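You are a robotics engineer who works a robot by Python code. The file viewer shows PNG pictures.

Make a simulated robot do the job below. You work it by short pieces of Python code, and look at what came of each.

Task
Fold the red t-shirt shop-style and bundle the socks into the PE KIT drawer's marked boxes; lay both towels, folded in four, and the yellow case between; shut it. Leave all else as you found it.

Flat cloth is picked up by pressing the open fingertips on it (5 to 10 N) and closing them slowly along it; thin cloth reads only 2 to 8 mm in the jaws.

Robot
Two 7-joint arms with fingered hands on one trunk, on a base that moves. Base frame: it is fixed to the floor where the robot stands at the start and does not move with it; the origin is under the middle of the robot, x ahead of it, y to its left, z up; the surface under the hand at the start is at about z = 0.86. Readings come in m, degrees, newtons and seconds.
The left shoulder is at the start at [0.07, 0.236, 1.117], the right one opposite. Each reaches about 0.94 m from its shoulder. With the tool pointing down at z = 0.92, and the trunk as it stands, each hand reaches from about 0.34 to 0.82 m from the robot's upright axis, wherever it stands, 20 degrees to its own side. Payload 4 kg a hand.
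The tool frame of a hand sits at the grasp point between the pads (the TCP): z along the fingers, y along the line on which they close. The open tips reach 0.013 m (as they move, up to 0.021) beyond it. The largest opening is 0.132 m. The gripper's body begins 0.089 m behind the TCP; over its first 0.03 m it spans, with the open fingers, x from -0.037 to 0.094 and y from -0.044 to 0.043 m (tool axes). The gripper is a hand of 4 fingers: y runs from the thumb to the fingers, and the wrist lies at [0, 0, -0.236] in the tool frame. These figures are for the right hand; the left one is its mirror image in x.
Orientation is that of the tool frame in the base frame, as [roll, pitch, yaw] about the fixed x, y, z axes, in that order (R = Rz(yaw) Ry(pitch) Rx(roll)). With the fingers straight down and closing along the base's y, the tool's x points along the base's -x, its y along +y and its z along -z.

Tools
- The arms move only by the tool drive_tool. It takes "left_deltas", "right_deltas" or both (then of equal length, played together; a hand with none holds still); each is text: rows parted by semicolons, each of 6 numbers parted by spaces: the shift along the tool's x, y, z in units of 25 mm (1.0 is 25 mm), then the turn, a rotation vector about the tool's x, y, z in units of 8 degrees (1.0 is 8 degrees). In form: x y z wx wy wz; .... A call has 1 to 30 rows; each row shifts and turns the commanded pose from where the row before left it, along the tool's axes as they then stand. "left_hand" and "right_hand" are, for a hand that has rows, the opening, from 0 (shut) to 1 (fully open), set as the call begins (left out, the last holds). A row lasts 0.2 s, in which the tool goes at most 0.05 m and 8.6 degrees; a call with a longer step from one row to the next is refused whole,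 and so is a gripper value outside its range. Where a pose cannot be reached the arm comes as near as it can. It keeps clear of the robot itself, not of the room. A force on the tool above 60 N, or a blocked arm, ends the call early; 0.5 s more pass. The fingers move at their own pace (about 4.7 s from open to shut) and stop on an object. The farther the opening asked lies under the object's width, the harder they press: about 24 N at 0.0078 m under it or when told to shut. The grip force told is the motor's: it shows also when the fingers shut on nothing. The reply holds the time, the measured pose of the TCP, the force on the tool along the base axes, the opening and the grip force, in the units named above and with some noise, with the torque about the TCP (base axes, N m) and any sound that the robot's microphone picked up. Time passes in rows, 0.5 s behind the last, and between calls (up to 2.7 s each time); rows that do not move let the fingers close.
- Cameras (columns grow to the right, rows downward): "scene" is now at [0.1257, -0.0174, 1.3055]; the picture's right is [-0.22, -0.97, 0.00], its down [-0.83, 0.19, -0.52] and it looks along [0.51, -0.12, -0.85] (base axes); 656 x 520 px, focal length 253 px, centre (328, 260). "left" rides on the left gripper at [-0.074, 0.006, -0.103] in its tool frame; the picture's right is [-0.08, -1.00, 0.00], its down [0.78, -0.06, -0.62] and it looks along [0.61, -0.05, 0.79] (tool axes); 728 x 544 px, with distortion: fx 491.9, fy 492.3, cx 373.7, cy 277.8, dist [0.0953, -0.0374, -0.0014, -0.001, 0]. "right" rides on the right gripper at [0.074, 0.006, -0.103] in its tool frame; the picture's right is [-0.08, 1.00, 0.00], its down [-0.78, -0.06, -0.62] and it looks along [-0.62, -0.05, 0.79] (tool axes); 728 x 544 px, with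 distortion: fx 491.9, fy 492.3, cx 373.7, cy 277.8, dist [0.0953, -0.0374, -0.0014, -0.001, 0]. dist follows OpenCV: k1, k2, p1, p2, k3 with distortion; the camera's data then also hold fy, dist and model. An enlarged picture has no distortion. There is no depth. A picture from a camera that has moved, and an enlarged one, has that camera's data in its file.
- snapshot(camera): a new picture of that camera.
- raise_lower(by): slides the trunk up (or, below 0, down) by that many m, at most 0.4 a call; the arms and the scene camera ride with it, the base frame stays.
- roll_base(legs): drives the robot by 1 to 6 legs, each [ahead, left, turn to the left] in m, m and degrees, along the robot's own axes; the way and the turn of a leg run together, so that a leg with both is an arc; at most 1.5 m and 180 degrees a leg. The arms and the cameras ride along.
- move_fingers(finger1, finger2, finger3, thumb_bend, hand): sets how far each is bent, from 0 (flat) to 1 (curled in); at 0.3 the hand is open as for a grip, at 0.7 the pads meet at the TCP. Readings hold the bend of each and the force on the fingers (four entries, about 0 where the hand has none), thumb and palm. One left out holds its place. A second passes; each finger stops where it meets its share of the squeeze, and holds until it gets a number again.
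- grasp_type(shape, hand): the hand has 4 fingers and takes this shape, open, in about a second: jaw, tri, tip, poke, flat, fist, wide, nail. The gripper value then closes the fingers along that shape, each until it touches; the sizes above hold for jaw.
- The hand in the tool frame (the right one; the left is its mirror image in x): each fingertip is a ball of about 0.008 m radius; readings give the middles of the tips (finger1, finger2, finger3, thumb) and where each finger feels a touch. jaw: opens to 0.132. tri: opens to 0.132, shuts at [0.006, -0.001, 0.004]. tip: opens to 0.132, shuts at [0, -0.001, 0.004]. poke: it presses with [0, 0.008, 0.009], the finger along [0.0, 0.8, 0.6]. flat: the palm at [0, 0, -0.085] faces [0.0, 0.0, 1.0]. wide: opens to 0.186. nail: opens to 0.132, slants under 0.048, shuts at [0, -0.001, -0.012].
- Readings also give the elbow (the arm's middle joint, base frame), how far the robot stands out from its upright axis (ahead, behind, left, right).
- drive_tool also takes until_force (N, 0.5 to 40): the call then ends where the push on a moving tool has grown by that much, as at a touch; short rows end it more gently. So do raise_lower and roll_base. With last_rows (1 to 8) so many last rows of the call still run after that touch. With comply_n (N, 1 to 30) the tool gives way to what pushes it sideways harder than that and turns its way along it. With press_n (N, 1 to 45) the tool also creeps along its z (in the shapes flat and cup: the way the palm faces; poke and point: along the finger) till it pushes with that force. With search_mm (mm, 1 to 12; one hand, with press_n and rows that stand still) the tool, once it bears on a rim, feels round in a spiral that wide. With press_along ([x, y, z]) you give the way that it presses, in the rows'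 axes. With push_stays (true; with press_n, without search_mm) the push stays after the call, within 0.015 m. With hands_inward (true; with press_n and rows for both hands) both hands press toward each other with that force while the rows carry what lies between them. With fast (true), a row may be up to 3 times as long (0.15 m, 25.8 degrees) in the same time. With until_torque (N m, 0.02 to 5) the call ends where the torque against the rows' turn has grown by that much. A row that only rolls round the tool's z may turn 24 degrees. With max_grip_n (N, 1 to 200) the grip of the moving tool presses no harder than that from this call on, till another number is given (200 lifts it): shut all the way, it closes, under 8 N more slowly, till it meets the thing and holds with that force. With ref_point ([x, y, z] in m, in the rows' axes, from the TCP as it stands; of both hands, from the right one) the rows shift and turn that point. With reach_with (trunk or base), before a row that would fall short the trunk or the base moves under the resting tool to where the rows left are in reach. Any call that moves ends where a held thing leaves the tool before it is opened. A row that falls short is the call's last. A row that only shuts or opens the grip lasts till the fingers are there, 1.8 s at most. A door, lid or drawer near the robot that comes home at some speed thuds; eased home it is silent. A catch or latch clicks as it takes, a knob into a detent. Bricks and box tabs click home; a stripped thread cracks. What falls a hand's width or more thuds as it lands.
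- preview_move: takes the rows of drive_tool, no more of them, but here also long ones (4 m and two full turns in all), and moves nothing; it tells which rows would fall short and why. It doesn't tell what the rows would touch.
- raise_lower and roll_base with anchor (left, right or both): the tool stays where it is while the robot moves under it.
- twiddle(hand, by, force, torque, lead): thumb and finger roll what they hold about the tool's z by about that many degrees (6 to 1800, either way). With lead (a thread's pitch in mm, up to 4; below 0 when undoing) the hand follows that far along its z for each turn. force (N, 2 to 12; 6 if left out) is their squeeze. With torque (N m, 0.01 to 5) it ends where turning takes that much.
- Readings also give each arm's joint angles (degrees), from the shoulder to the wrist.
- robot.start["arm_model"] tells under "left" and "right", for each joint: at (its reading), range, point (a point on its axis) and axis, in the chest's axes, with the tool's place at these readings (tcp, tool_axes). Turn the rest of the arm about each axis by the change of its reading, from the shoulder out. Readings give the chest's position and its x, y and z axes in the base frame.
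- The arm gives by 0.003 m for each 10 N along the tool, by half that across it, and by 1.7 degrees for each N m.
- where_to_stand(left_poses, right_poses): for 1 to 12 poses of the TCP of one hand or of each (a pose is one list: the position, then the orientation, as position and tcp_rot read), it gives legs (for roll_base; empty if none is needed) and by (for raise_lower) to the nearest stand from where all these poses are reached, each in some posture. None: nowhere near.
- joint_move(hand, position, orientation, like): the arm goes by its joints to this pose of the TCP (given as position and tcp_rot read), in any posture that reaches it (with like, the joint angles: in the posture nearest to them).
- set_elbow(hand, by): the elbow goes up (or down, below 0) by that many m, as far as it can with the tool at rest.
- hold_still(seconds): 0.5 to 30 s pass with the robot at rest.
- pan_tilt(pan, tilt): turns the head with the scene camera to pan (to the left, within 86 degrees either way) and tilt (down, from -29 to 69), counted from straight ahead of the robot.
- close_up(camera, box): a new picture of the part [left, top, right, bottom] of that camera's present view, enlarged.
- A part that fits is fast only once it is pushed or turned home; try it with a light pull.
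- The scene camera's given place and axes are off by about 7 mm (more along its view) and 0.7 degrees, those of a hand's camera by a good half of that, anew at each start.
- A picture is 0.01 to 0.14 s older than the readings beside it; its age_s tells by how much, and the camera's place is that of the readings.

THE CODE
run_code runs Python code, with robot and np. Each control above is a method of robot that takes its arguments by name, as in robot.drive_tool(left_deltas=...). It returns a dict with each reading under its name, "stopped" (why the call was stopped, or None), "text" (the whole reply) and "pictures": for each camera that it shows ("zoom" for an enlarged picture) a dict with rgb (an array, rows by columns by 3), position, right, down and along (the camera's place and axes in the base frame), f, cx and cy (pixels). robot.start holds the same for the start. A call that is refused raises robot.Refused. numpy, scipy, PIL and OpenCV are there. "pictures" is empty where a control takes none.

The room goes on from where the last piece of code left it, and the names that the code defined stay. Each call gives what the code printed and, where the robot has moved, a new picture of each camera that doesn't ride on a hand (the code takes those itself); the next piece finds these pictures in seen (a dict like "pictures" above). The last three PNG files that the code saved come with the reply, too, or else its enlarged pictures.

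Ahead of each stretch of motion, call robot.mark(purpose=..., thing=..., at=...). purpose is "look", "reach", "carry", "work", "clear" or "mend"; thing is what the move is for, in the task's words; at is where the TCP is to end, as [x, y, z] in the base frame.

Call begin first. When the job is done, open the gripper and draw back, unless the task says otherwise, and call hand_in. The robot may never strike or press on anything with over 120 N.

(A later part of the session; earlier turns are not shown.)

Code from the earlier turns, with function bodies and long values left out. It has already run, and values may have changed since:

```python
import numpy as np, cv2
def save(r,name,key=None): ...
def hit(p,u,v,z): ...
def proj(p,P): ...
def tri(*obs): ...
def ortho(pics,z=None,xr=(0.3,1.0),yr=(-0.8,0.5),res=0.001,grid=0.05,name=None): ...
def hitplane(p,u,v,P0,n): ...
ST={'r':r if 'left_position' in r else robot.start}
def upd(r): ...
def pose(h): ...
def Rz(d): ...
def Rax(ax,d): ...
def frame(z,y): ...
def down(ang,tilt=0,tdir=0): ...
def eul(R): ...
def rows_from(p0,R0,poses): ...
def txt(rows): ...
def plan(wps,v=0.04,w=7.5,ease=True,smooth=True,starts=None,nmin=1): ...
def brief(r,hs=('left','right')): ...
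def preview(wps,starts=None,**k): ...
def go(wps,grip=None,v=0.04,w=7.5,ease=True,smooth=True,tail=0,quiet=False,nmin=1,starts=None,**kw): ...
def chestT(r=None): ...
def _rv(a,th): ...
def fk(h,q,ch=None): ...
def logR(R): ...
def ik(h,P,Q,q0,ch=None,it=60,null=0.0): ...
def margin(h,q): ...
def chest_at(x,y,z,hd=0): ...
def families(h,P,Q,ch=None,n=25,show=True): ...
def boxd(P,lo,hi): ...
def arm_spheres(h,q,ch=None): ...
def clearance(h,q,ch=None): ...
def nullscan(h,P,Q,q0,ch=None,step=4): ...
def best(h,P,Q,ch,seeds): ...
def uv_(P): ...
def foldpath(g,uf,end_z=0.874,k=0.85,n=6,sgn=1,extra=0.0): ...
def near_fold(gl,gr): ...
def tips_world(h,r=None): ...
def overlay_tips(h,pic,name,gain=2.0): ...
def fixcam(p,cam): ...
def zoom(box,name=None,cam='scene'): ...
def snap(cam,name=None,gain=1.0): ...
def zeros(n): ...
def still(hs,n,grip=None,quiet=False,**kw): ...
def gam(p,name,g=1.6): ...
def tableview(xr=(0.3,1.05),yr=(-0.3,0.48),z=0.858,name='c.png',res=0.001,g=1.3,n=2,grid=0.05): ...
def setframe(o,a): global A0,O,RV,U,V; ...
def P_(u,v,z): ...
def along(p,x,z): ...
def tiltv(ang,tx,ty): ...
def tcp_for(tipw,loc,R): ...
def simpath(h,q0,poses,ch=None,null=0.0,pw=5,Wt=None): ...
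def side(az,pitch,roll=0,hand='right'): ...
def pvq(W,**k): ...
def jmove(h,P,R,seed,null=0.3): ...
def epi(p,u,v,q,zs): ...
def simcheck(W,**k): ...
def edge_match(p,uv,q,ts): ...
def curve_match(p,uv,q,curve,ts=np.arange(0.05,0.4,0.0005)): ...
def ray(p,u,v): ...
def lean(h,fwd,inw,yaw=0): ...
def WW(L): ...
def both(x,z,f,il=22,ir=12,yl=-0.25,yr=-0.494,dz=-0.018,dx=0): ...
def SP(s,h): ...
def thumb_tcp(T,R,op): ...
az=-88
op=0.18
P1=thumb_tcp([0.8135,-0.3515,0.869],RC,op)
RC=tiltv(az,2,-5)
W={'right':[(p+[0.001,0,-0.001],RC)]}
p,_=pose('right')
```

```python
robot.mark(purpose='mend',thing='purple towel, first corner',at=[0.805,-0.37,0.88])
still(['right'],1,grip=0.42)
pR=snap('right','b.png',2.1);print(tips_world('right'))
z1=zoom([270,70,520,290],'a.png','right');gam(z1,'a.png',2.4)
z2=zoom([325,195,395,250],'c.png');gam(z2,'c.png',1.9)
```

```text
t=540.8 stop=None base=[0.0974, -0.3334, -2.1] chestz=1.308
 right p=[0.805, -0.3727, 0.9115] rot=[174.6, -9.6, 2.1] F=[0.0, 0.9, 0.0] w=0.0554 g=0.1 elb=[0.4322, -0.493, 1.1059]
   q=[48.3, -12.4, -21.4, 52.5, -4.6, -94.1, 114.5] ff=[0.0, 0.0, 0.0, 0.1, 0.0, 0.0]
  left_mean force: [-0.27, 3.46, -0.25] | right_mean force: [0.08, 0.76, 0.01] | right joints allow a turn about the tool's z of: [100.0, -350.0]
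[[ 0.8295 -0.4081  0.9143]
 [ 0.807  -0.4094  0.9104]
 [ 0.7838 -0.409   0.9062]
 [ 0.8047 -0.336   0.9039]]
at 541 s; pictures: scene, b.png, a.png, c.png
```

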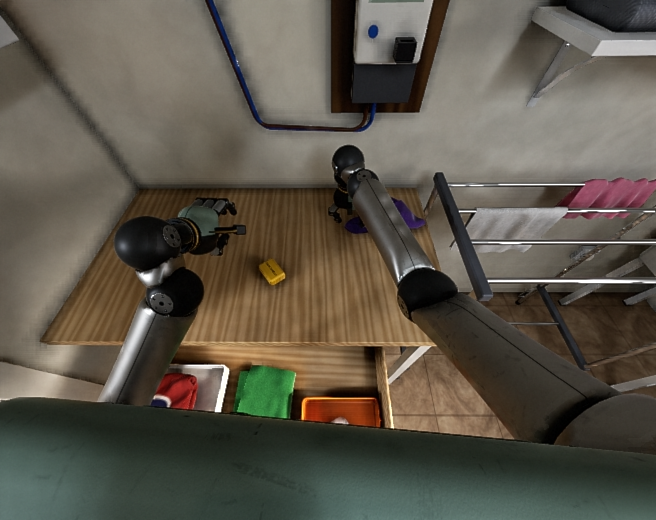

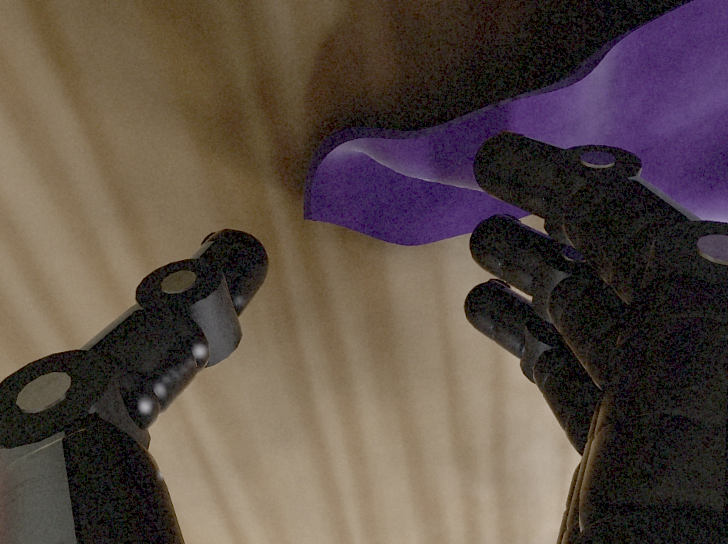

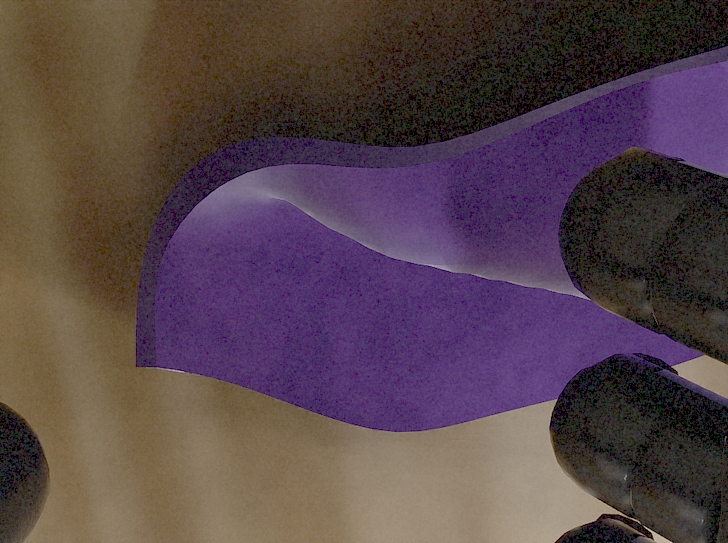

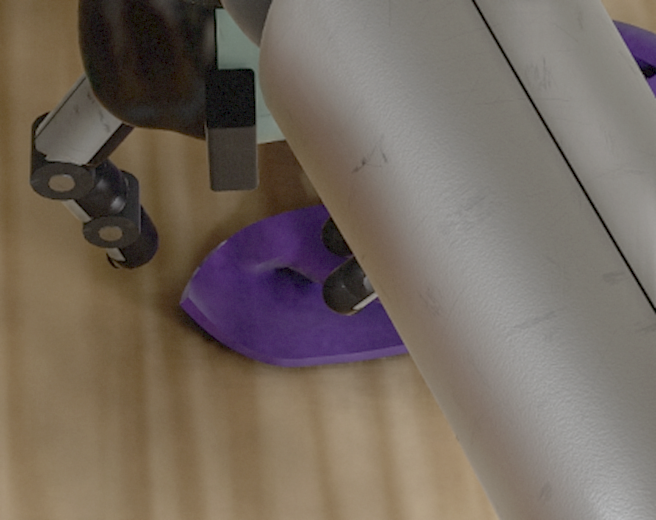

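```python
print('C',tri((pR,305,218),(z2,182,304)))
e=[(182,300),(192,276),(210,250),(235,232),(270,217),(320,204)]
for uv in [(307,190),(315,160),(330,138),(355,129),(390,133),(430,130),(480,110)]:print(uv,curve_match(pR,uv,z2,e,ts=np.arange(0.1,0.3,0.0005)))
e=[(182,306),(205,330),(240,355),(285,366),(340,361),(408,353)]
for uv in [(335,224),(370,238),(405,245),(450,236)]:print(uv,curve_match(pR,uv,z2,e,ts=np.arange(0.1,0.3,0.0005)))
print('crease',tri((pR,362,150),(z2,275,266)))
```

```text
C (array([ 0.8043, -0.354 ,  0.8711]), [0.0005, 0.0005])
(307, 190) (array([ 0.8146, -0.3566,  0.8741]), np.float64(0.315499989759948))
(315, 160) (array([ 0.8233, -0.3601,  0.8724]), np.float64(0.5002211081697981))
(330, 138) (array([ 0.83  , -0.3654,  0.8747]), np.float64(0.29554112216266826))
(355, 129) (array([ 0.8331, -0.3728,  0.8797]), np.float64(0.6486394832048126))
(390, 133) (array([ 0.8328, -0.3822,  0.8866]), np.float64(0.6065505538960176))
(430, 130) (array([ 0.8336, -0.3926,  0.8904]), np.float64(0.2139394957729933))
(480, 110) (array([ 0.8378, -0.4056,  0.8915]), np.float64(12.627419157135721))
(335, 224) (array([ 0.7982, -0.3639,  0.8631]), np.float64(0.29109182568594144))
(370, 238) (array([ 0.7906, -0.376 ,  0.8604]), np.float64(0.33582013487539325))
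(405, 245) (array([ 0.7867, -0.3888,  0.8605]), np.float64(0.5057484390973569))
(450, 236) (array([ 0.7887, -0.4055,  0.8603]), np.float64(0.9700440549059859))
crease (array([ 0.8246, -0.3808,  0.871 ]), [0.006, 0.006])
at 541 s; pictures: none, as the robot has not moved
```

```python
az=-96;op=0.22;RC=tiltv(az,6,-22);u=np.array([np.cos(np.radians(az)),np.sin(np.radians(az)),0])
Te=np.array([0.8135,-0.3565,0.8715])
Pa=thumb_tcp(Te-0.018*u,RC,op);Pb=thumb_tcp(Te+0.004*u,RC,op);print(Pa,Pb)
W={'right':[(Pa+[0,0,0.012],RC),(Pa+[0,0,0.002],RC)]}
simcheck(W,v=0.02)
go(W,grip={'right':op},v=0.012,quiet=True)
still(['right'],3,press_n=2)
print(tips_world('right'))
p,_=pose('right')
r=go({'right':[(p+0.022*u,RC)]},v=0.006)
pR=snap('right','b.png',2.1);print(tips_world('right'))
z1=zoom([240,120,490,340],'a.png','right');gam(z1,'a.png',2.4)
```

```text
[ 0.8117 -0.359   0.8859] [ 0.8094 -0.3809  0.8859]
right end q [107. -23. -18.   2.  -9. -41. 134.] elbow [ 0.46 -0.43  1.43] min margin 0 clear 0.041 back
right hand would fall short: row 3, 4 (row 3: the arm is stretched; short by 0.004 m and 4.0 degrees; the last pose is in reach with the trunk moved by -0.1 m; with reach_with the robot looks for a place from which the rows are in
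t=543.5 stop=None base=[0.0975, -0.3334, -2.1] chestz=1.308
 right p=[0.8127, -0.3603, 0.8982] rot=[161.3, -8.2, -2.7] F=[0.1, 0.8, 0.2] w=0.0289 g=0.1 elb=[0.4639, -0.4291, 1.2151]
   q=[67.9, -23.0, -30.5, 10.7, -0.2, -82.3, 123.8] ff=[0.1, 0.1, 0.0, 0.0, 0.1, 0.0]
  left_mean force: [-0.13, 3.84, -0.38] | right_mean force: [0.0, 0.63, -0.11] | right joints allow a turn about the tool's z of: [0.0, -300.0]
[[ 0.8334 -0.3839  0.9043]
 [ 0.8109 -0.3842  0.901 ]
 [ 0.7886 -0.3824  0.8973]
 [ 0.815  -0.3387  0.8869]]
t=544.9 stop=None base=[0.0974, -0.3334, -2.1] chestz=1.308
 right p=[0.8101, -0.3825, 0.8986] rot=[159.0, -8.2, -4.8] F=[-0.1, 1.0, -0.1] w=0.0289 g=0.0 elb=[0.4621, -0.447, 1.1882]
   q=[63.5, -19.5, -33.6, 20.0, 1.6, -88.4, 123.8] ff=[0.0, 0.0, 0.0, 0.0, 0.0, 0.1]
  right joints allow a turn about the tool's z of: [20.0, -310.0]
[[ 0.8298 -0.4067  0.9055]
 [ 0.8073 -0.4062  0.9023]
 [ 0.7851 -0.4035  0.8986]
 [ 0.8133 -0.3615  0.8865]]
at 545 s; pictures: scene, b.png, a.png
```

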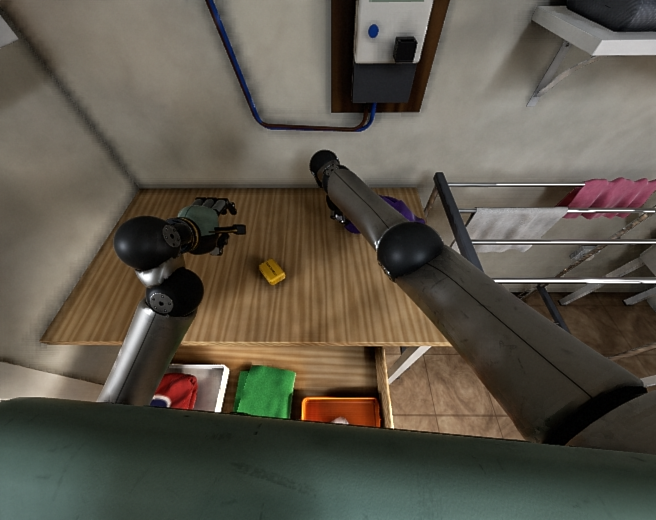

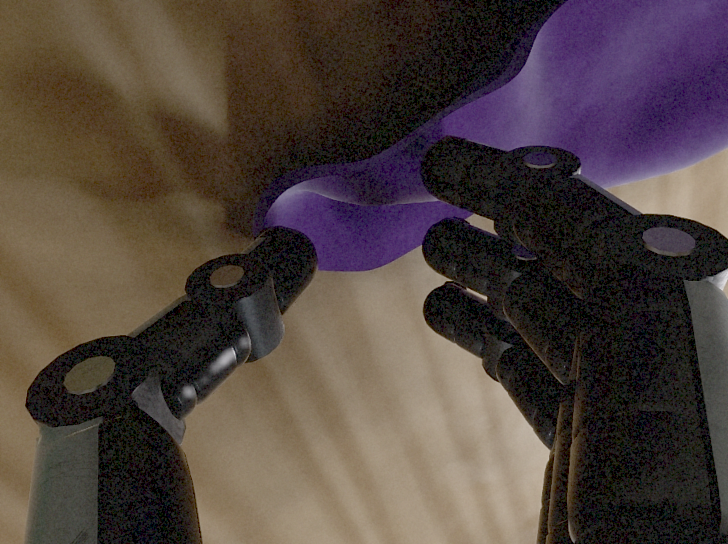

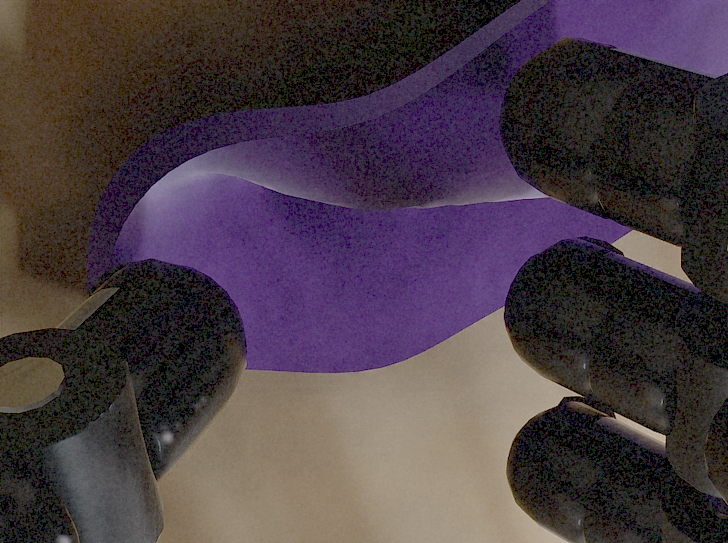

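```python
qr=np.array(ST['r']['right_joint angles'])
for zc in (1.308,1.24):
  for by in (-0.333,-0.26,-0.18):
    for fw,tw in ((6,-22),(12,-18)):
        R=tiltv(-96,fw,tw)
        q,e,pts=ik('right',Pa,R,qr,ch=chest_at(0.0975,by,zc,-2.1),null=0.2,it=100)
        print(zc,by,fw,np.round(q),round(e,3),np.round(pts[3],2))
```

```text
1.308 -0.333 6 [ 61. -19. -36.  22.   0. -89. 127.] 0.027 [ 0.46 -0.45  1.18]
1.308 -0.333 12 [ 58. -19. -36.  27.  11. -85. 118.] 0.0 [ 0.45 -0.45  1.16]
1.308 -0.26 6 [ 59. -15. -34.  26.  12. -89. 112.] 0.0 [ 0.46 -0.4   1.16]
1.308 -0.26 12 [ 51. -11. -37.  43.  25. -90. 101.] 0.0 [ 0.44 -0.43  1.11]
1.308 -0.18 6 [ 53.  -6. -35.  40.  25. -93.  95.] 0.0 [ 0.45 -0.38  1.12]
1.308 -0.18 12 [ 47.  -2. -33.  53.  27. -92.  94.] 0.0 [ 0.43 -0.4   1.09]
1.24 -0.333 6 [ 71. -23. -31.  15.  -4. -91. 129.] 0.003 [ 0.47 -0.43  1.16]
1.24 -0.333 12 [ 59. -18. -38.  38.  22. -96. 108.] 0.0 [ 0.45 -0.46  1.09]
1.24 -0.26 6 [  60.  -13.  -38.   37.   24. -100.  100.] 0.0 [ 0.46 -0.41  1.09]
1.24 -0.26 12 [  54.   -8.  -39.   51.   29. -100.   97.] 0.0 [ 0.45 -0.44  1.06]
1.24 -0.18 6 [  55.   -3.  -37.   50.   25. -104.   94.] 0.0 [ 0.46 -0.39  1.06]
1.24 -0.18 12 [  50.    0.  -35.   61.   26. -102.   94.] 0.0 [ 0.44 -0.41  1.04]
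at 545 s; pictures: none, as the robot has not moved
```

```python
RC=tiltv(az,15,-17)
Pa=thumb_tcp(Te-0.018*u,RC,op)
W={'right':[(Pa+[0,0,0.014],RC),(Pa+[0,0,0.001],RC)]}
t=pvq(W,v=0.012);print(t)
if t.startswith('every'):
    go(W,v=0.012,quiet=True)
    still(['right'],3,press_n=2)
    print(tips_world('right'))
    p,_=pose('right')
    r=go({'right':[(p+0.022*u+[0,0,0.0005],RC)]},v=0.006)
    pR=snap('right','b.png',2.1);print(tips_world('right'))
    z1=zoom([240,120,490,340],'a.png','right');gam(z1,'a.png',2.4)
```

```text
every row is in reach
t=546.9 stop=None base=[0.0974, -0.3334, -2.1] chestz=1.308
 right p=[0.8101, -0.3617, 0.8833] rot=[163.8, -16.5, -3.5] F=[-0.3, 0.9, 0.3] w=0.0289 g=0.1 elb=[0.438, -0.4779, 1.121]
   q=[51.7, -13.5, -39.4, 42.4, 5.0, -88.5, 124.8] ff=[0.0, 0.0, 0.0, 0.0, 0.0, 0.0]
  left_mean force: [-0.37, 3.87, -0.39] | right_mean force: [0.13, 0.89, 0.16] | right joints allow a turn about the tool's z of: [60.0, -350.0]
[[ 0.8296 -0.3856  0.8915]
 [ 0.8078 -0.3857  0.8849]
 [ 0.7864 -0.3835  0.8781]
 [ 0.8141 -0.3397  0.8732]]
t=548.3 stop=None base=[0.0974, -0.3334, -2.1] chestz=1.308
 right p=[0.8072, -0.3836, 0.8831] rot=[164.3, -16.4, -3.6] F=[-0.2, 1.2, 0.1] w=0.0289 g=0.1 elb=[0.433, -0.498, 1.1049]
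   q=[49.1, -10.2, -38.5, 48.4, 4.9, -90.4, 123.2] ff=[0.0, 0.0, 0.0, 0.0, 0.0, 0.0]
  right joints allow a turn about the tool's z of: [80.0, -360.0]
[[ 0.8267 -0.4076  0.8911]
 [ 0.805  -0.4076  0.8845]
 [ 0.7835 -0.4054  0.8777]
 [ 0.8112 -0.3615  0.8732]]
at 548 s; pictures: scene, b.png, a.png
```

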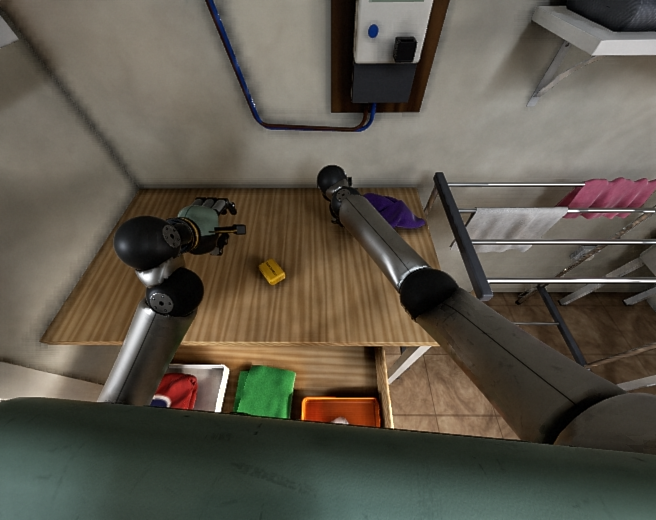

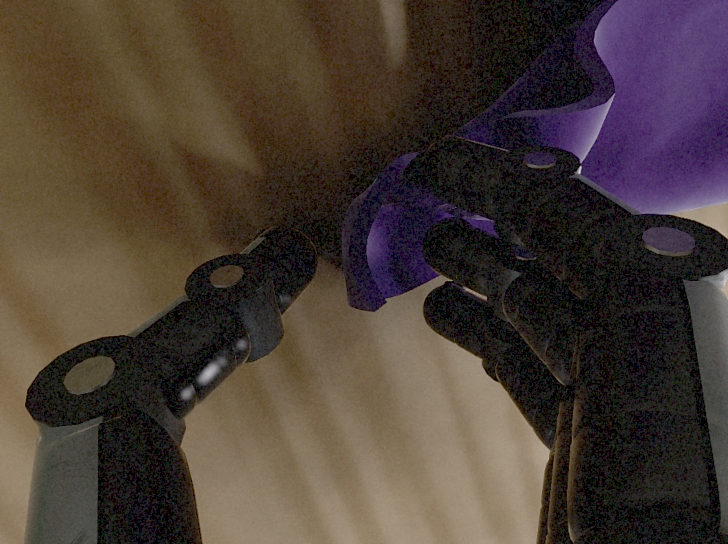

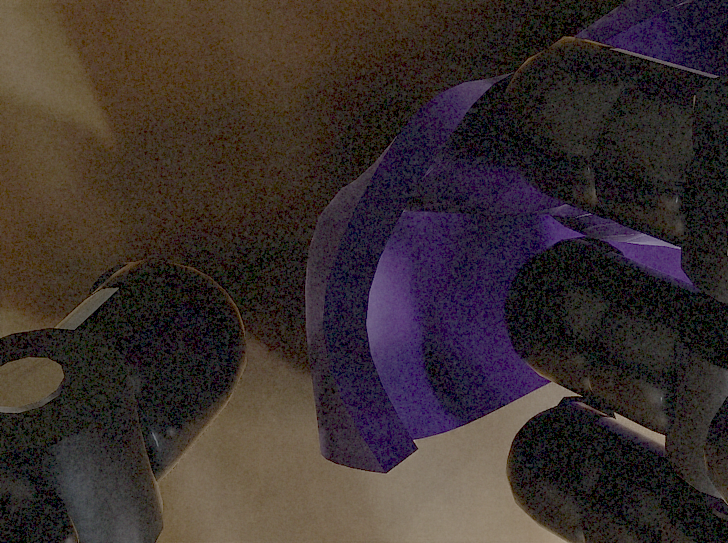

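```python
p,_=pose('right')
go({'right':[(p+[0,0,-0.003],RC)]},v=0.006,quiet=True)
still(['right'],4,grip=0)
pR=snap('right','b.png',2.1);t=tips_world('right');print(t,np.linalg.norm(t[1]-t[3]))
```

```text
t=551.5 stop=None base=[0.0974, -0.3334, -2.1] chestz=1.308
 right p=[0.8079, -0.3835, 0.8806] rot=[164.2, -16.3, -3.6] F=[0.3, 0.3, 1.6] w=0.0000 g=24.1 elb=[0.4329, -0.4971, 1.1061]
   q=[49.2, -10.4, -38.5, 47.8, 5.0, -89.9, 123.2] ff=[0.1, 0.1, 0.0, 0.1, 0.0, 0.0]
  left_mean force: [-0.39, 3.84, -0.35] | right_mean force: [0.1, 0.57, 1.69] | right joints allow a turn about the tool's z of: [80.0, -360.0]
[[ 0.831  -0.3757  0.8856]
 [ 0.8086 -0.3956  0.8764]
 [ 0.7874 -0.3796  0.8719]
 [ 0.8095 -0.3796  0.8772]] 0.016034026319050376
at 552 s; pictures: scene, b.png
```

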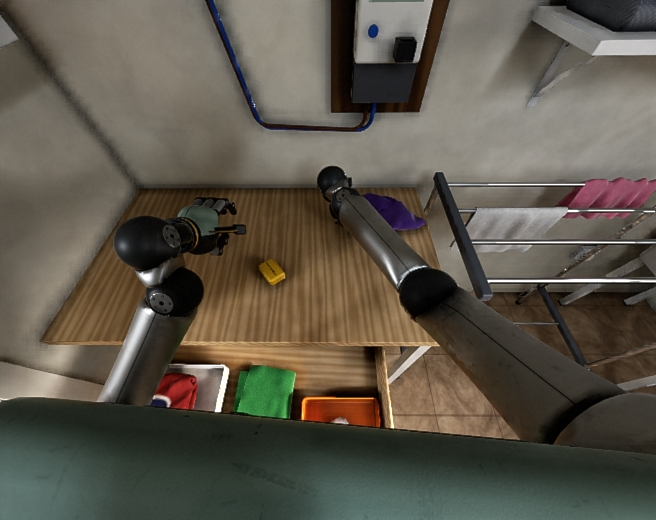

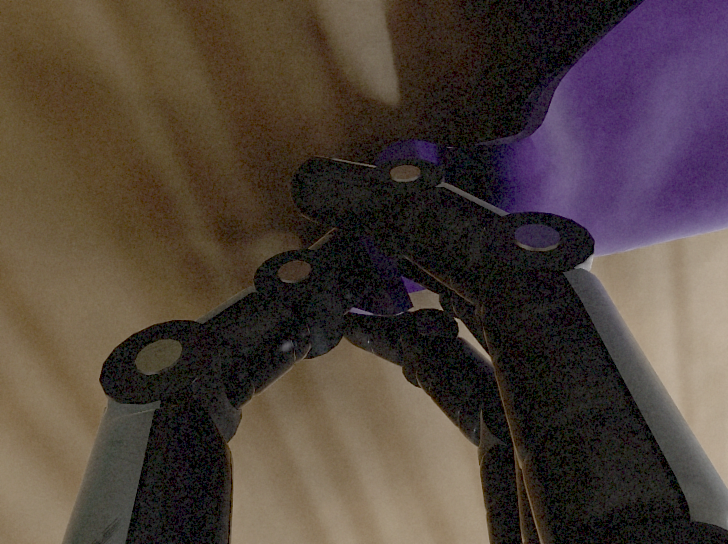

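```python
W={'right':[([0.80,-0.39,0.93],tiltv(az+5,20,-17)),([0.79,-0.405,1.0],tiltv(-70,28,-12))]}
t=pvq(W,v=0.02);print(t)
robot.mark(purpose='carry',thing='purple towel: lift it by a corner',at=[0.72,-0.33,1.45])
if t.startswith('every'):
    go(W,v=0.02)
    pR=snap('right','b.png',2.1);t=tips_world('right');print(t,np.linalg.norm(t[1]-t[3]))
    z2=zoom([325,150,445,250],'c.png');gam(z2,'c.png',1.9)
```

```text
every row is in reach
t=554.3 stop=None base=[0.0974, -0.3334, -2.1] chestz=1.308
 right p=[0.7895, -0.4046, 0.9988] rot=[158.0, -21.9, 24.0] F=[0.1, 0.9, 0.0] w=0.0000 g=24.1 elb=[0.4109, -0.56, 1.0679]
   q=[42.2, 0.2, -36.1, 83.7, -4.3, -100.4, 104.6] ff=[0.0, 0.0, 0.0, 0.0, 0.0, 0.0]
  right joints allow a turn about the tool's z of: [130.0, -330.0]
[[ 0.8063 -0.3873  1.005 ]
 [ 0.7962 -0.4166  0.9957]
 [ 0.7694 -0.4084  0.9872]
 [ 0.7905 -0.4014  0.9955]] 0.016278206289392003
at 554 s; pictures: scene, b.png, c.png
```

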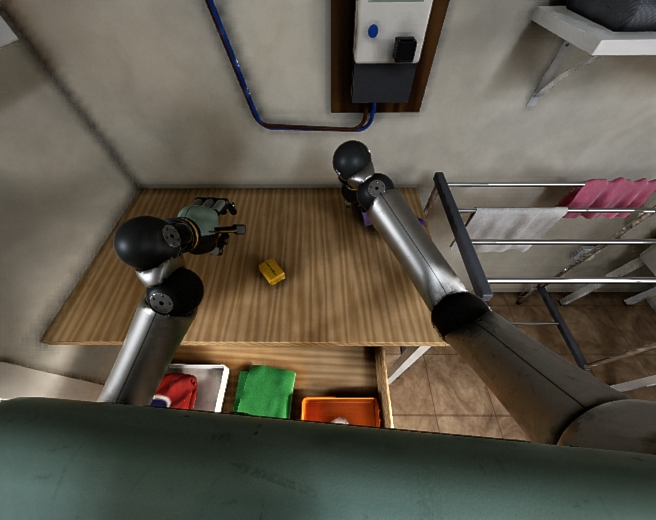

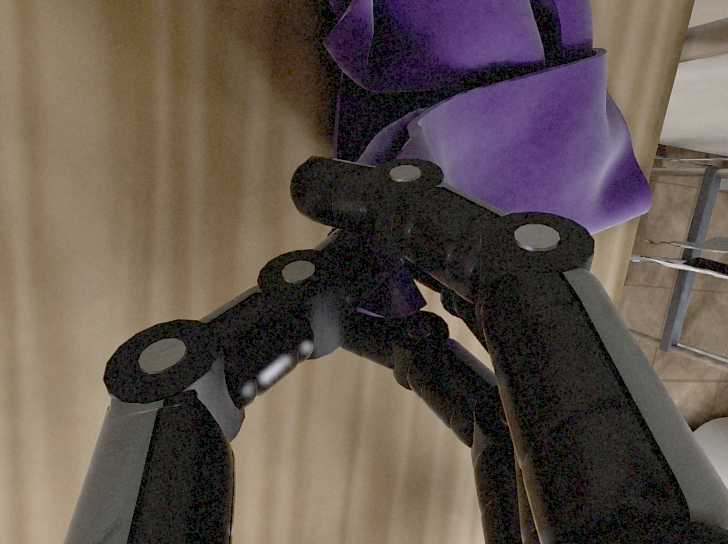

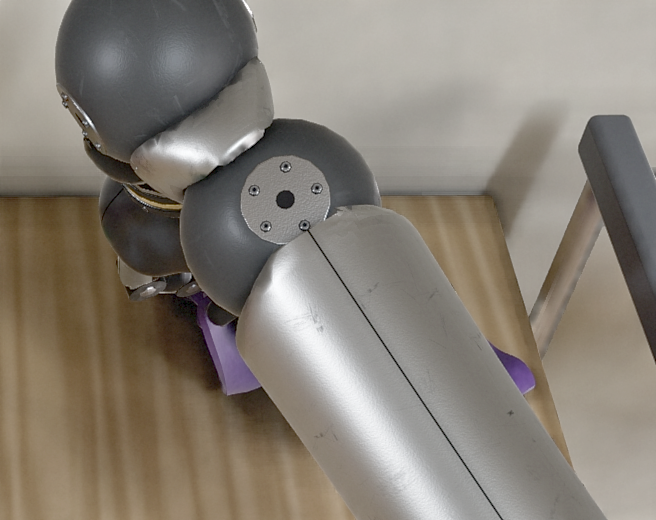

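```python
r=upd(robot.raise_lower(by=0.145));brief(r,['right'])
W={'right':[([0.78,-0.39,1.26],down(-35,50,-12)),([0.75,-0.36,1.38],down(-3,70,3)),([0.725,-0.325,1.48],down(12,82,12))]}
simcheck(W,v=0.03,w=6)
```

```text
t=556.7 stop=None base=[0.0974, -0.3334, -2.1] chestz=1.452
 right p=[0.7894, -0.4045, 1.1437] rot=[158.1, -21.9, 23.9] F=[0.4, 0.6, -0.5] w=0.0000 g=24.0 elb=[0.4099, -0.559, 1.2121]
   q=[42.1, -0.1, -35.0, 83.7, -7.9, -100.5, 107.2] ff=[0.0, 0.0, 0.1, 0.1, 0.0, 0.0]
right end q [ 56.  12. -40. 122. -30. -84.  69.] elbow [ 0.45 -0.63  1.28] min margin 15 clear 0.173 back
every row is in reach
at 557 s; pictures: scene
```

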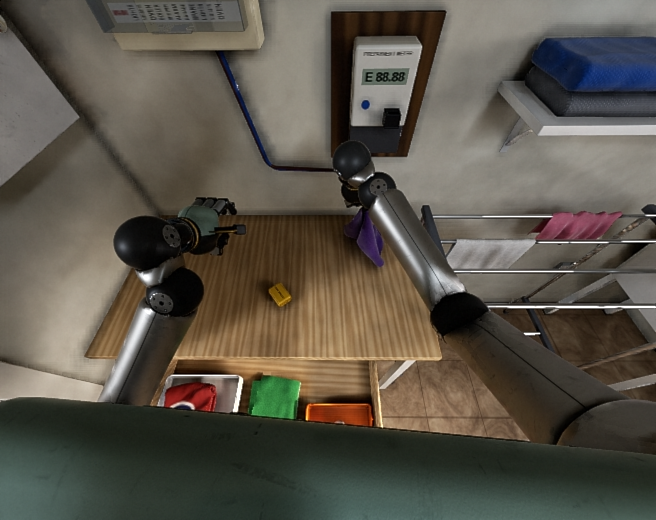

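```python
go(W,v=0.025,w=6,tail=3)
r=upd(robot.hold_still(seconds=1.0))
pR=snap('right','b.png',2.1);z2=zoom([270,90,410,270],'c.png');gam(z2,'c.png',1.9)
```

```text
t=561.4 stop=None base=[0.0974, -0.3334, -2.1] chestz=1.452
 right p=[0.7241, -0.3257, 1.4805] rot=[97.8, -0.1, 102.2] F=[0.7, 0.8, -0.4] w=0.0000 g=24.4 elb=[0.453, -0.631, 1.277]
   q=[55.3, 11.9, -39.4, 122.9, -32.2, -84.9, 70.0] ff=[0.0, 0.0, 0.0, 0.0, 0.0, 0.0]
  left_mean force: [-0.3, 3.38, -0.13] | right_mean force: [0.56, 1.12, -0.36] | right joints allow a turn about the tool's z of: [190.0, -280.0]
at 563 s; pictures: scene, b.png, c.png
```

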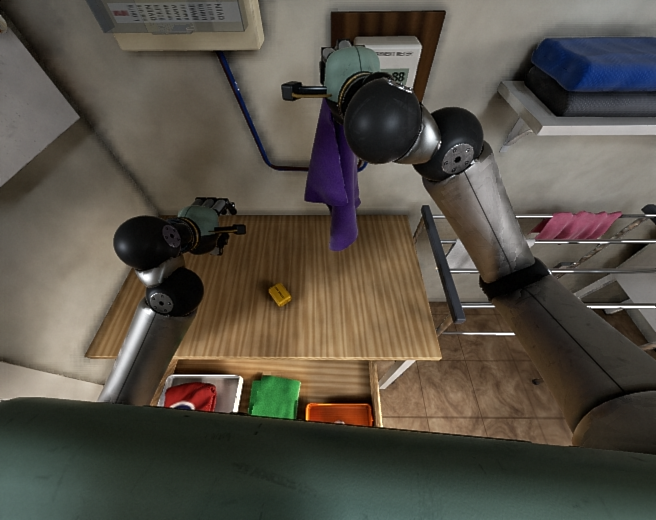

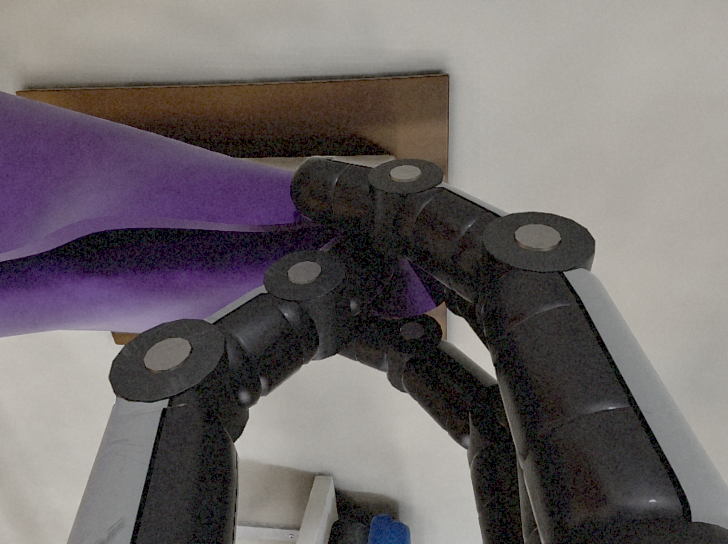

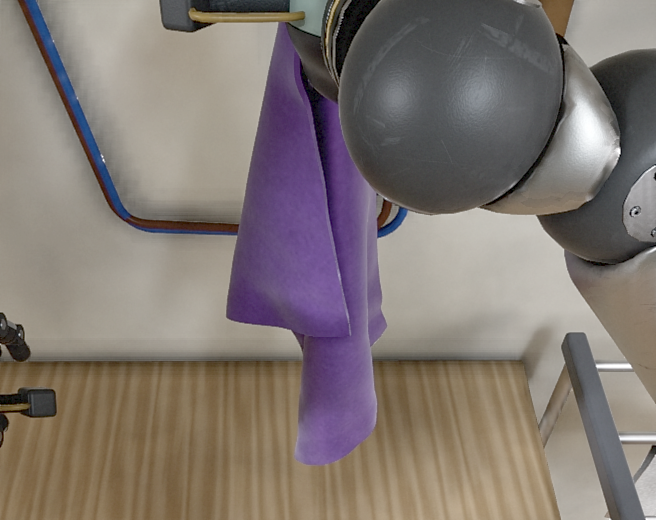

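```python
o,d=ray(z2,350,335)
for x in (0.66,0.68,0.70,0.72,0.74):
    X=o+d*(x-o[0])/d[0];print(np.round(X,3),round(np.linalg.norm(X-pose('right')[0]),3))
o,d=ray(z2,320,463);print(o+d*(0.72-o[0])/d[0])
print(pose('left')[0],ST['r']['left_joint angles'])
RL=down(8,115,8)
W={'left':[([0.63,-0.17,1.19],down(2,82,2)),([0.61,-0.305,1.195],RL)]}
simcheck(W,v=0.03,w=6)
```

```text
[ 0.66  -0.351  1.245] 0.245
[ 0.68  -0.352  1.226] 0.259
[ 0.7   -0.353  1.208] 0.275
[ 0.72  -0.354  1.189] 0.293
[ 0.74  -0.355  1.171] 0.312
[ 0.72   -0.3327  0.9979]
[ 0.6219 -0.0764  1.2165] [2.2, 24.2, -14.8, 144.1, 47.3, -94.8, -18.7]
left end q [-10.  -1. -47. 101.  52.  29. -10.] elbow [ 0.14 -0.13  1.11] min margin 0 clear 0.290 rack
every row is in reach
at 566 s; pictures: scene
```

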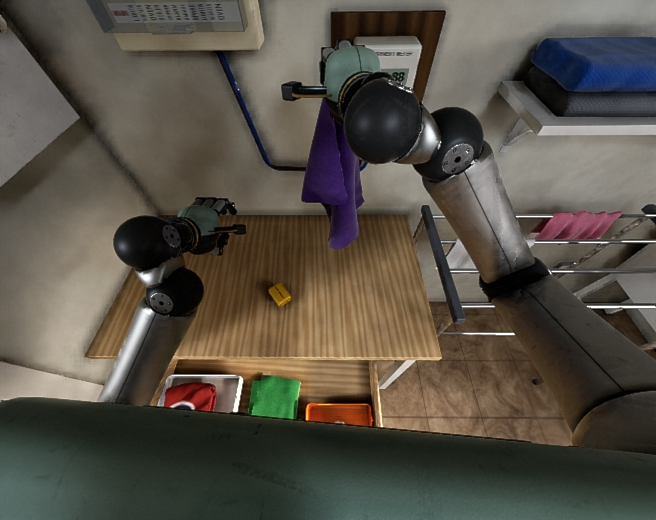

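```python
W={'left':[([0.63,-0.17,1.19],down(2,82,2)),([0.625,-0.315,1.20],RL)]}
t=pvq(W,v=0.03,w=6);print(t)
robot.mark(purpose='reach',thing='purple towel, second corner',at=[0.69,-0.33,1.225])
if t.startswith('every'):
    go(W,grip={'left':0.42},v=0.03,w=6,tail=2)
    pL=snap('left','a.png',1.3);z2=zoom([295,150,375,230],'b.png');gam(z2,'b.png',1.8)
```

```text
every row is in reach
t=572.6 stop=None base=[0.0974, -0.3334, -2.1] chestz=1.453
 left p=[0.6258, -0.3145, 1.2] rot=[65.1, 0.0, 98.1] F=[-2.4, 3.9, 1.3] w=0.0549 g=0.0 elb=[0.1241, -0.1561, 1.113]
   q=[-12.3, -6.7, -41.0, 100.5, 42.5, 30.8, -14.6] ff=[0.0, 0.0, 0.1, 0.1, 0.0, 0.0]
  left_mean force: [-2.18, 3.61, 1.42] | right_mean force: [0.58, 1.03, -0.24] | left joints allow a turn about the tool's z of: [170.0, 0.0]
at 573 s; pictures: scene, a.png, b.png
```

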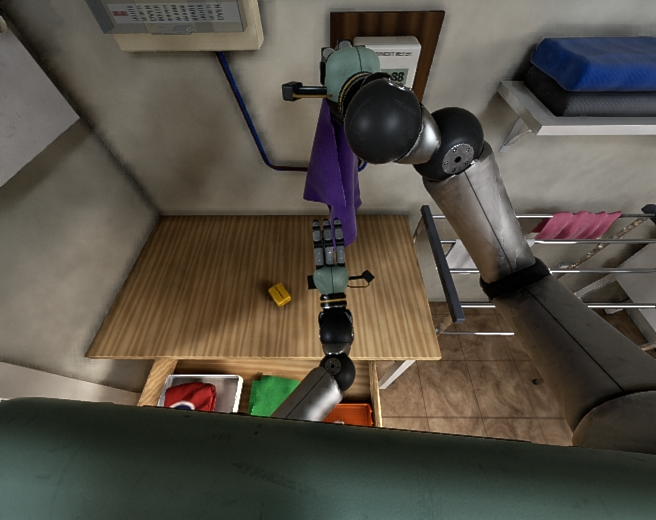

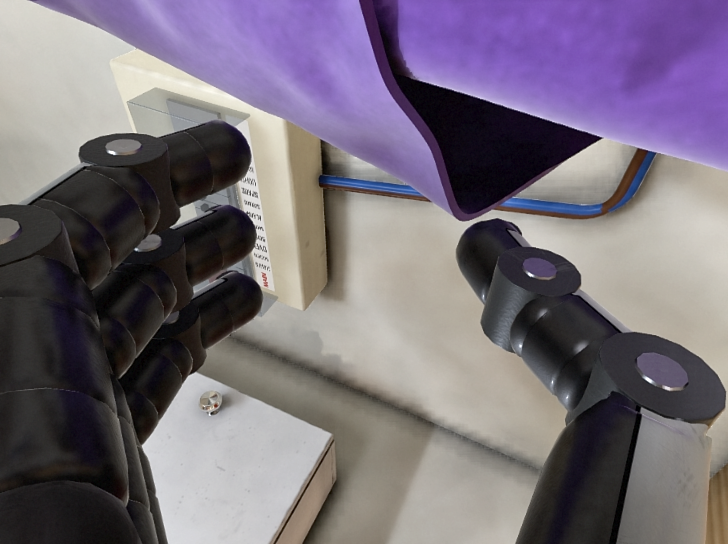

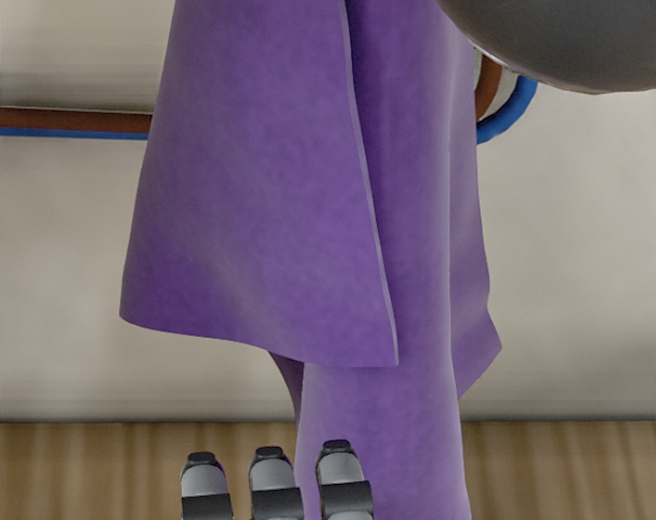

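```python
curve=[(398,364),(350,366),(303,362),(270,351),(220,338),(170,334),(135,326),(121,316)]
Es=[]
for uv in [(366,3),(375,40),(392,85),(415,120),(436,155),(448,195),(462,216)]:
    X,e=curve_match(pL,uv,z2,curve);Es.append(X);print(uv,np.round(X,4),round(e,2))
o,d=ray(z2,398,364)
for x in (0.66,0.67,0.68,0.69,0.70):
    X=o+d*(x-o[0])/d[0];print(np.round(X,4),np.round(proj(pL,X)),round(np.linalg.norm(X-pose('right')[0]),3))
lobe=[(303,365),(300,420),(296,470),(295,519)]
for uv in [(420,80),(500,105),(600,135),(700,160)]:print(uv,curve_match(pL,uv,z2,lobe))
```

```text
(366, 3) [ 0.6844 -0.3527  1.2235] 11.35
(375, 40) [ 0.6851 -0.3432  1.2208] 0.3
(392, 85) [ 0.6886 -0.3293  1.2161] 0.43
(415, 120) [ 0.6966 -0.315   1.2101] 0.58
(436, 155) [ 0.7093 -0.2958  1.2047] 0.53
(448, 195) [ 0.7195 -0.2716  1.2001] 0.57
(462, 216) [ 0.7278 -0.2562  1.194 ] 0.24
[ 0.66   -0.3477  1.2446] [[258.  37.]] 0.245
[ 0.67   -0.3482  1.2353] [[306.  30.]] 0.252
[ 0.68   -0.3486  1.226 ] [[351.  22.]] 0.259
[ 0.69   -0.349   1.2167] [[395.  15.]] 0.267
[ 0.7    -0.3495  1.2074] [[437.   8.]] 0.275
(420, 80) (array([ 0.7024, -0.3264,  1.2116]), np.float64(38.563729271848175))
(500, 105) (array([ 0.7216, -0.3145,  1.1864]), np.float64(5.920934485471616))
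(600, 135) (array([ 0.7215, -0.3112,  1.1502]), np.float64(0.24086617822976755))
(700, 160) (array([ 0.7206, -0.31  ,  1.1188]), np.float64(0.33480467754164944))
at 573 s; pictures: none, as the robot has not moved
```

```python
W={'left':[([0.66,-0.333,1.215],RL),([0.684,-0.333,1.227],RL)]}
t=pvq(W,v=0.012,w=6);print(t)
if t.startswith('every'):
    go(W,grip={'left':0.3},v=0.012,w=6,tail=2)
    pL=snap('left','a.png',1.5);z2=zoom([295,150,375,230],'b.png');gam(z2,'b.png',1.8);print(tips_world('left'))
```

```text
every row is in reach
t=575.8 stop=None base=[0.0974, -0.3334, -2.1] chestz=1.453
 left p=[0.6835, -0.3333, 1.2272] rot=[65.0, -0.1, 98.2] F=[-2.3, 3.6, 1.3] w=0.0408 g=0.0 elb=[0.2013, -0.1599, 1.111]
   q=[0.9, -6.5, -45.5, 94.0, 51.4, 22.8, -10.8] ff=[0.0, 0.0, 0.1, 0.0, 0.0, 0.1]
  left_mean force: [-2.17, 3.59, 1.21] | right_mean force: [0.38, 0.77, -0.16] | left joints allow a turn about the tool's z of: [170.0, 0.0]
[[ 0.6798 -0.357   1.2544]
 [ 0.6766 -0.334   1.2551]
 [ 0.6728 -0.3114  1.2539]
 [ 0.6983 -0.3315  1.2023]]
at 576 s; pictures: scene, a.png, b.png
```

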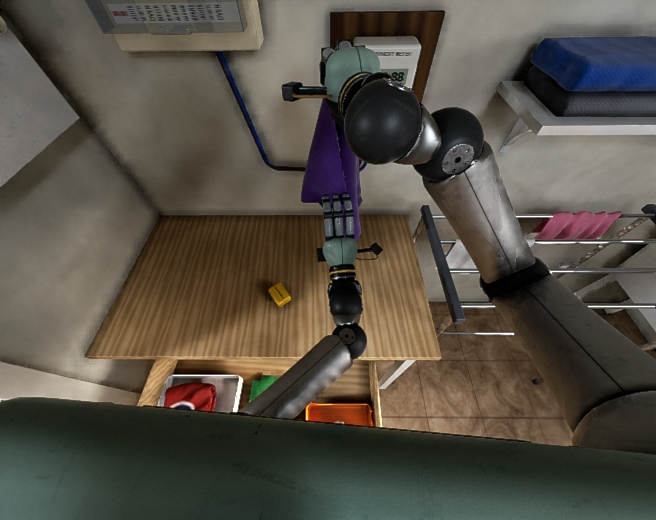

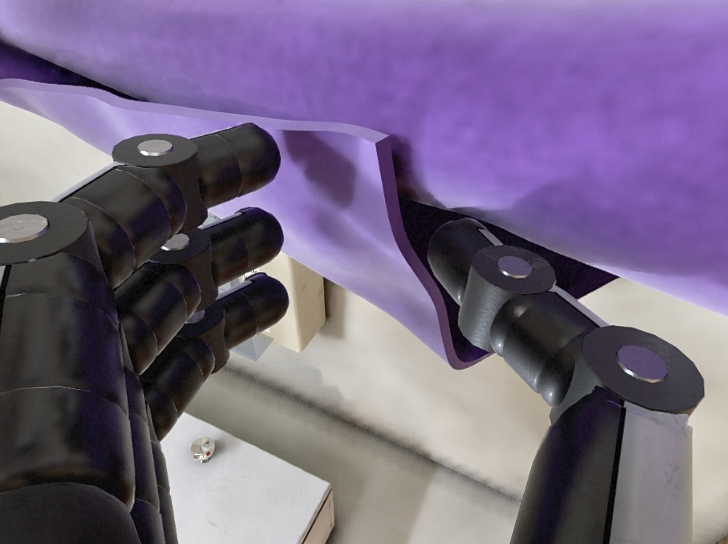

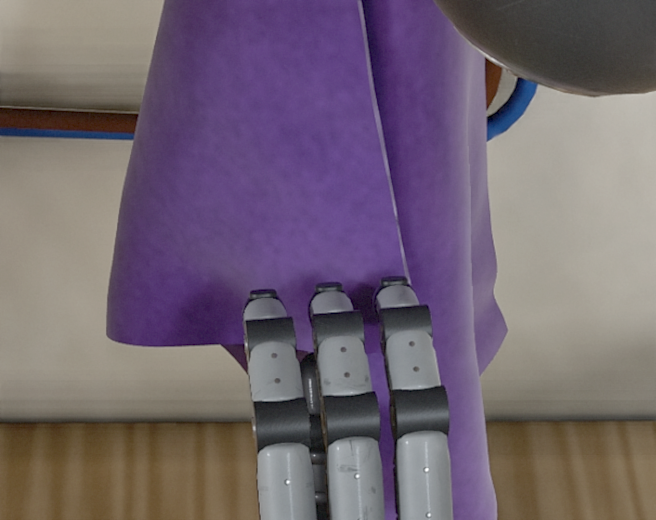

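```python
curve=[(421,356),(375,354),(305,346),(240,343),(160,346),(110,340)]
for uv in [(385,140),(390,190),(402,240),(428,285),(444,330)]:
    X,e=curve_match(pL,uv,z2,curve);print(uv,np.round(X,4),round(e,2))
se=[(421,356),(410,280),(397,215),(380,130),(365,50)]
for uv in [(340,127),(290,124),(200,110)]:print(uv,curve_match(pL,uv,z2,se))
```

```text
(385, 140) [ 0.693  -0.3614  1.222 ] 12.88
(390, 190) [ 0.692  -0.3493  1.2198] 0.47
(402, 240) [ 0.6957 -0.3314  1.2172] 0.65
(428, 285) [ 0.7046 -0.3085  1.2108] 0.65
(444, 330) [ 0.7115 -0.2817  1.2047] 0.35
(340, 127) (array([ 0.7093, -0.3515,  1.2425]), np.float64(0.4404843360831205))
(290, 124) (array([ 0.7107, -0.3475,  1.2597]), np.float64(0.08429693566499746))
(200, 110) (array([ 0.7214, -0.3364,  1.3033]), np.float64(0.31384939965040043))
at 576 s; pictures: none, as the robot has not moved
```

```python
go({'left':[([0.698,-0.340,1.229],RL)]},v=0.007,tail=1)
pL=snap('left','a.png',1.5);z2=zoom([295,150,375,230],'b.png');gam(z2,'b.png',1.8);print(tips_world('left'))
```

```text
t=579.9 stop=None base=[0.0974, -0.3334, -2.1] chestz=1.452
 left p=[0.6983, -0.3399, 1.2285] rot=[65.1, -0.2, 97.7] F=[-2.5, 3.9, 1.2] w=0.0408 g=0.0 elb=[0.2168, -0.1631, 1.1128]
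   q=[3.7, -6.9, -45.9, 91.3, 52.3, 21.6, -9.3] ff=[0.0, 0.1, 0.0, 0.0, 0.1, 0.0]
  left joints allow a turn about the tool's z of: [170.0, 0.0]
[[ 0.6944 -0.3636  1.2557]
 [ 0.6915 -0.3406  1.2564]
 [ 0.6879 -0.318   1.2552]
 [ 0.7131 -0.3382  1.2035]]
at 580 s; pictures: scene, a.png, b.png
```

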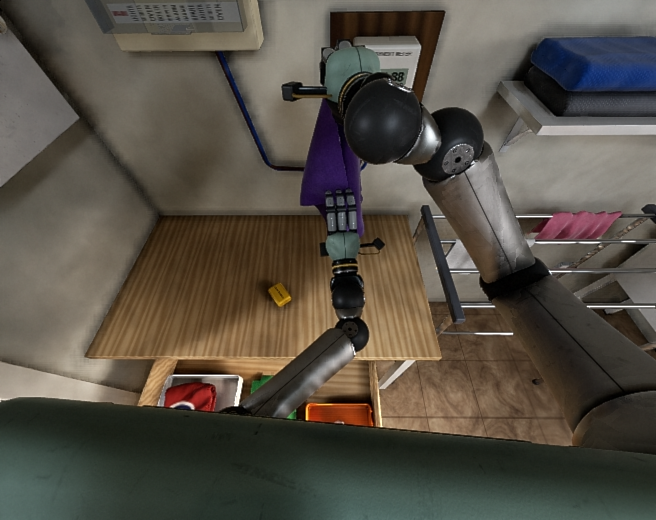

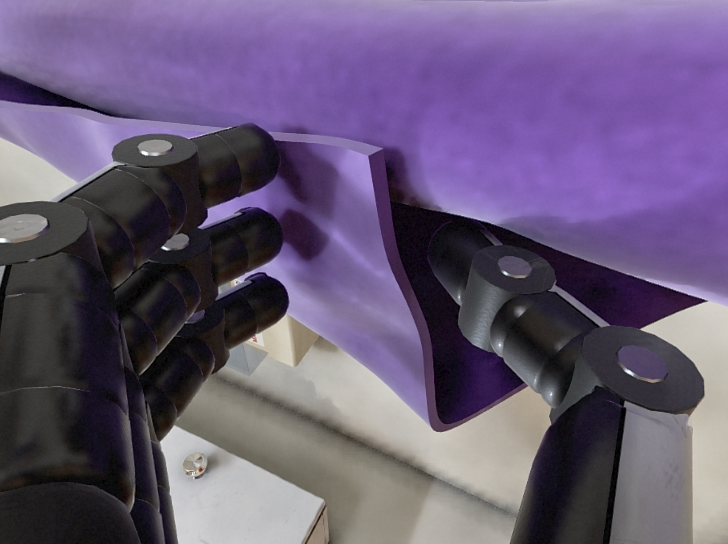

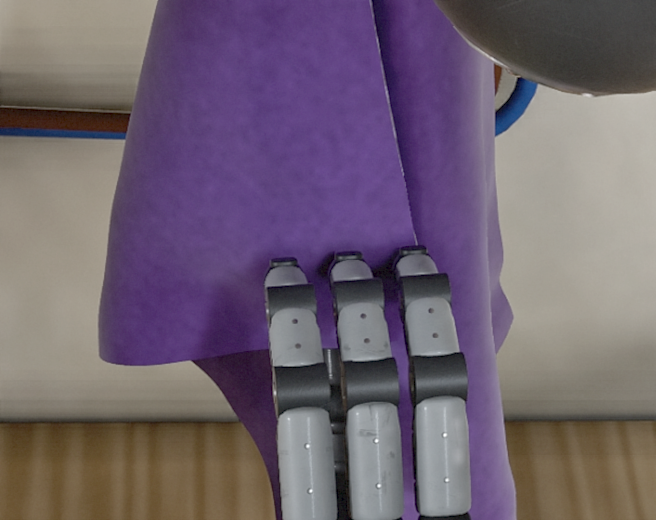

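```python
pl,Rl=pose('left')
curve=[(432,338),(390,342),(330,348),(270,350),(200,358),(140,365),(102,358)]
for uv in [(378,152),(384,200),(394,250),(415,300),(429,350),(433,410)]:
    X,e=curve_match(pL,uv,z2,curve);print(uv,np.round(X,4),round(e,2),np.round(Rl.T@(X-pl),4))
```

```text
(378, 152) [ 0.7033 -0.3674  1.2233] 19.1 [-0.0279 -0.0051 -0.001 ]
(384, 200) [ 0.7002 -0.3575  1.2201] 0.5 [-0.0178 -0.0074 -0.0039]
(394, 250) [ 0.701  -0.3427  1.2172] 0.45 [-0.0032 -0.0112 -0.0026]
(415, 300) [ 0.7039 -0.3242  1.2112] 0.54 [ 0.0148 -0.019  -0.0004]
(429, 350) [ 0.707  -0.3007  1.2058] 0.65 [ 0.0376 -0.0266  0.003 ]
(433, 410) [ 0.706  -0.2703  1.2008] 0.52 [ 0.0678 -0.0324  0.0036]
at 580 s; pictures: none, as the robot has not moved
```

```python
go({'left':[([0.702,-0.343,1.229],RL)]},grip={'left':0},v=0.002,tail=3)
still(['left'],1,grip=0)
pL=snap('left','a.png',1.5);z2=zoom([295,150,375,230],'b.png');gam(z2,'b.png',1.8);t=tips_world('left');print(t,np.linalg.norm(t[1]-t[3]))
```

```text
t=584.6 stop=None base=[0.0974, -0.3334, -2.1] chestz=1.453
 left p=[0.702, -0.3436, 1.2294] rot=[64.7, 0.3, 97.8] F=[-2.3, 3.7, 1.4] w=0.0000 g=0.1 elb=[0.231, -0.1608, 1.1148]
   q=[6.2, -6.4, -48.3, 89.2, 55.9, 20.8, -6.7] ff=[0.1, 0.0, 0.0, 0.0, 0.0, 0.0]
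  left_mean force: [-2.37, 3.66, 1.24] | right_mean force: [0.59, 0.8, -0.08] | left joints allow a turn about the tool's z of: [170.0, 0.0]
t=585.3 stop=None base=[0.0974, -0.3334, -2.1] chestz=1.453
 left p=[0.702, -0.3435, 1.2298] rot=[64.6, 0.4, 97.8] F=[-2.3, 3.8, 2.3] w=0.0000 g=23.8 elb=[0.231, -0.1608, 1.1148]
   q=[6.2, -6.4, -48.3, 89.2, 55.9, 20.8, -6.7] ff=[0.0, 0.0, 0.1, 0.1, 0.0, 0.0]
  left_mean force: [-2.34, 3.81, 1.88] | right_mean force: [0.57, 0.71, -0.64] | left joints allow a turn about the tool's z of: [170.0, 0.0]
[[ 0.7096 -0.3654  1.2244]
 [ 0.705  -0.3435  1.2423]
 [ 0.7029 -0.3198  1.2228]
 [ 0.7076 -0.3425  1.2263]] 0.016228370220080605
at 586 s; pictures: scene, a.png, b.png
```

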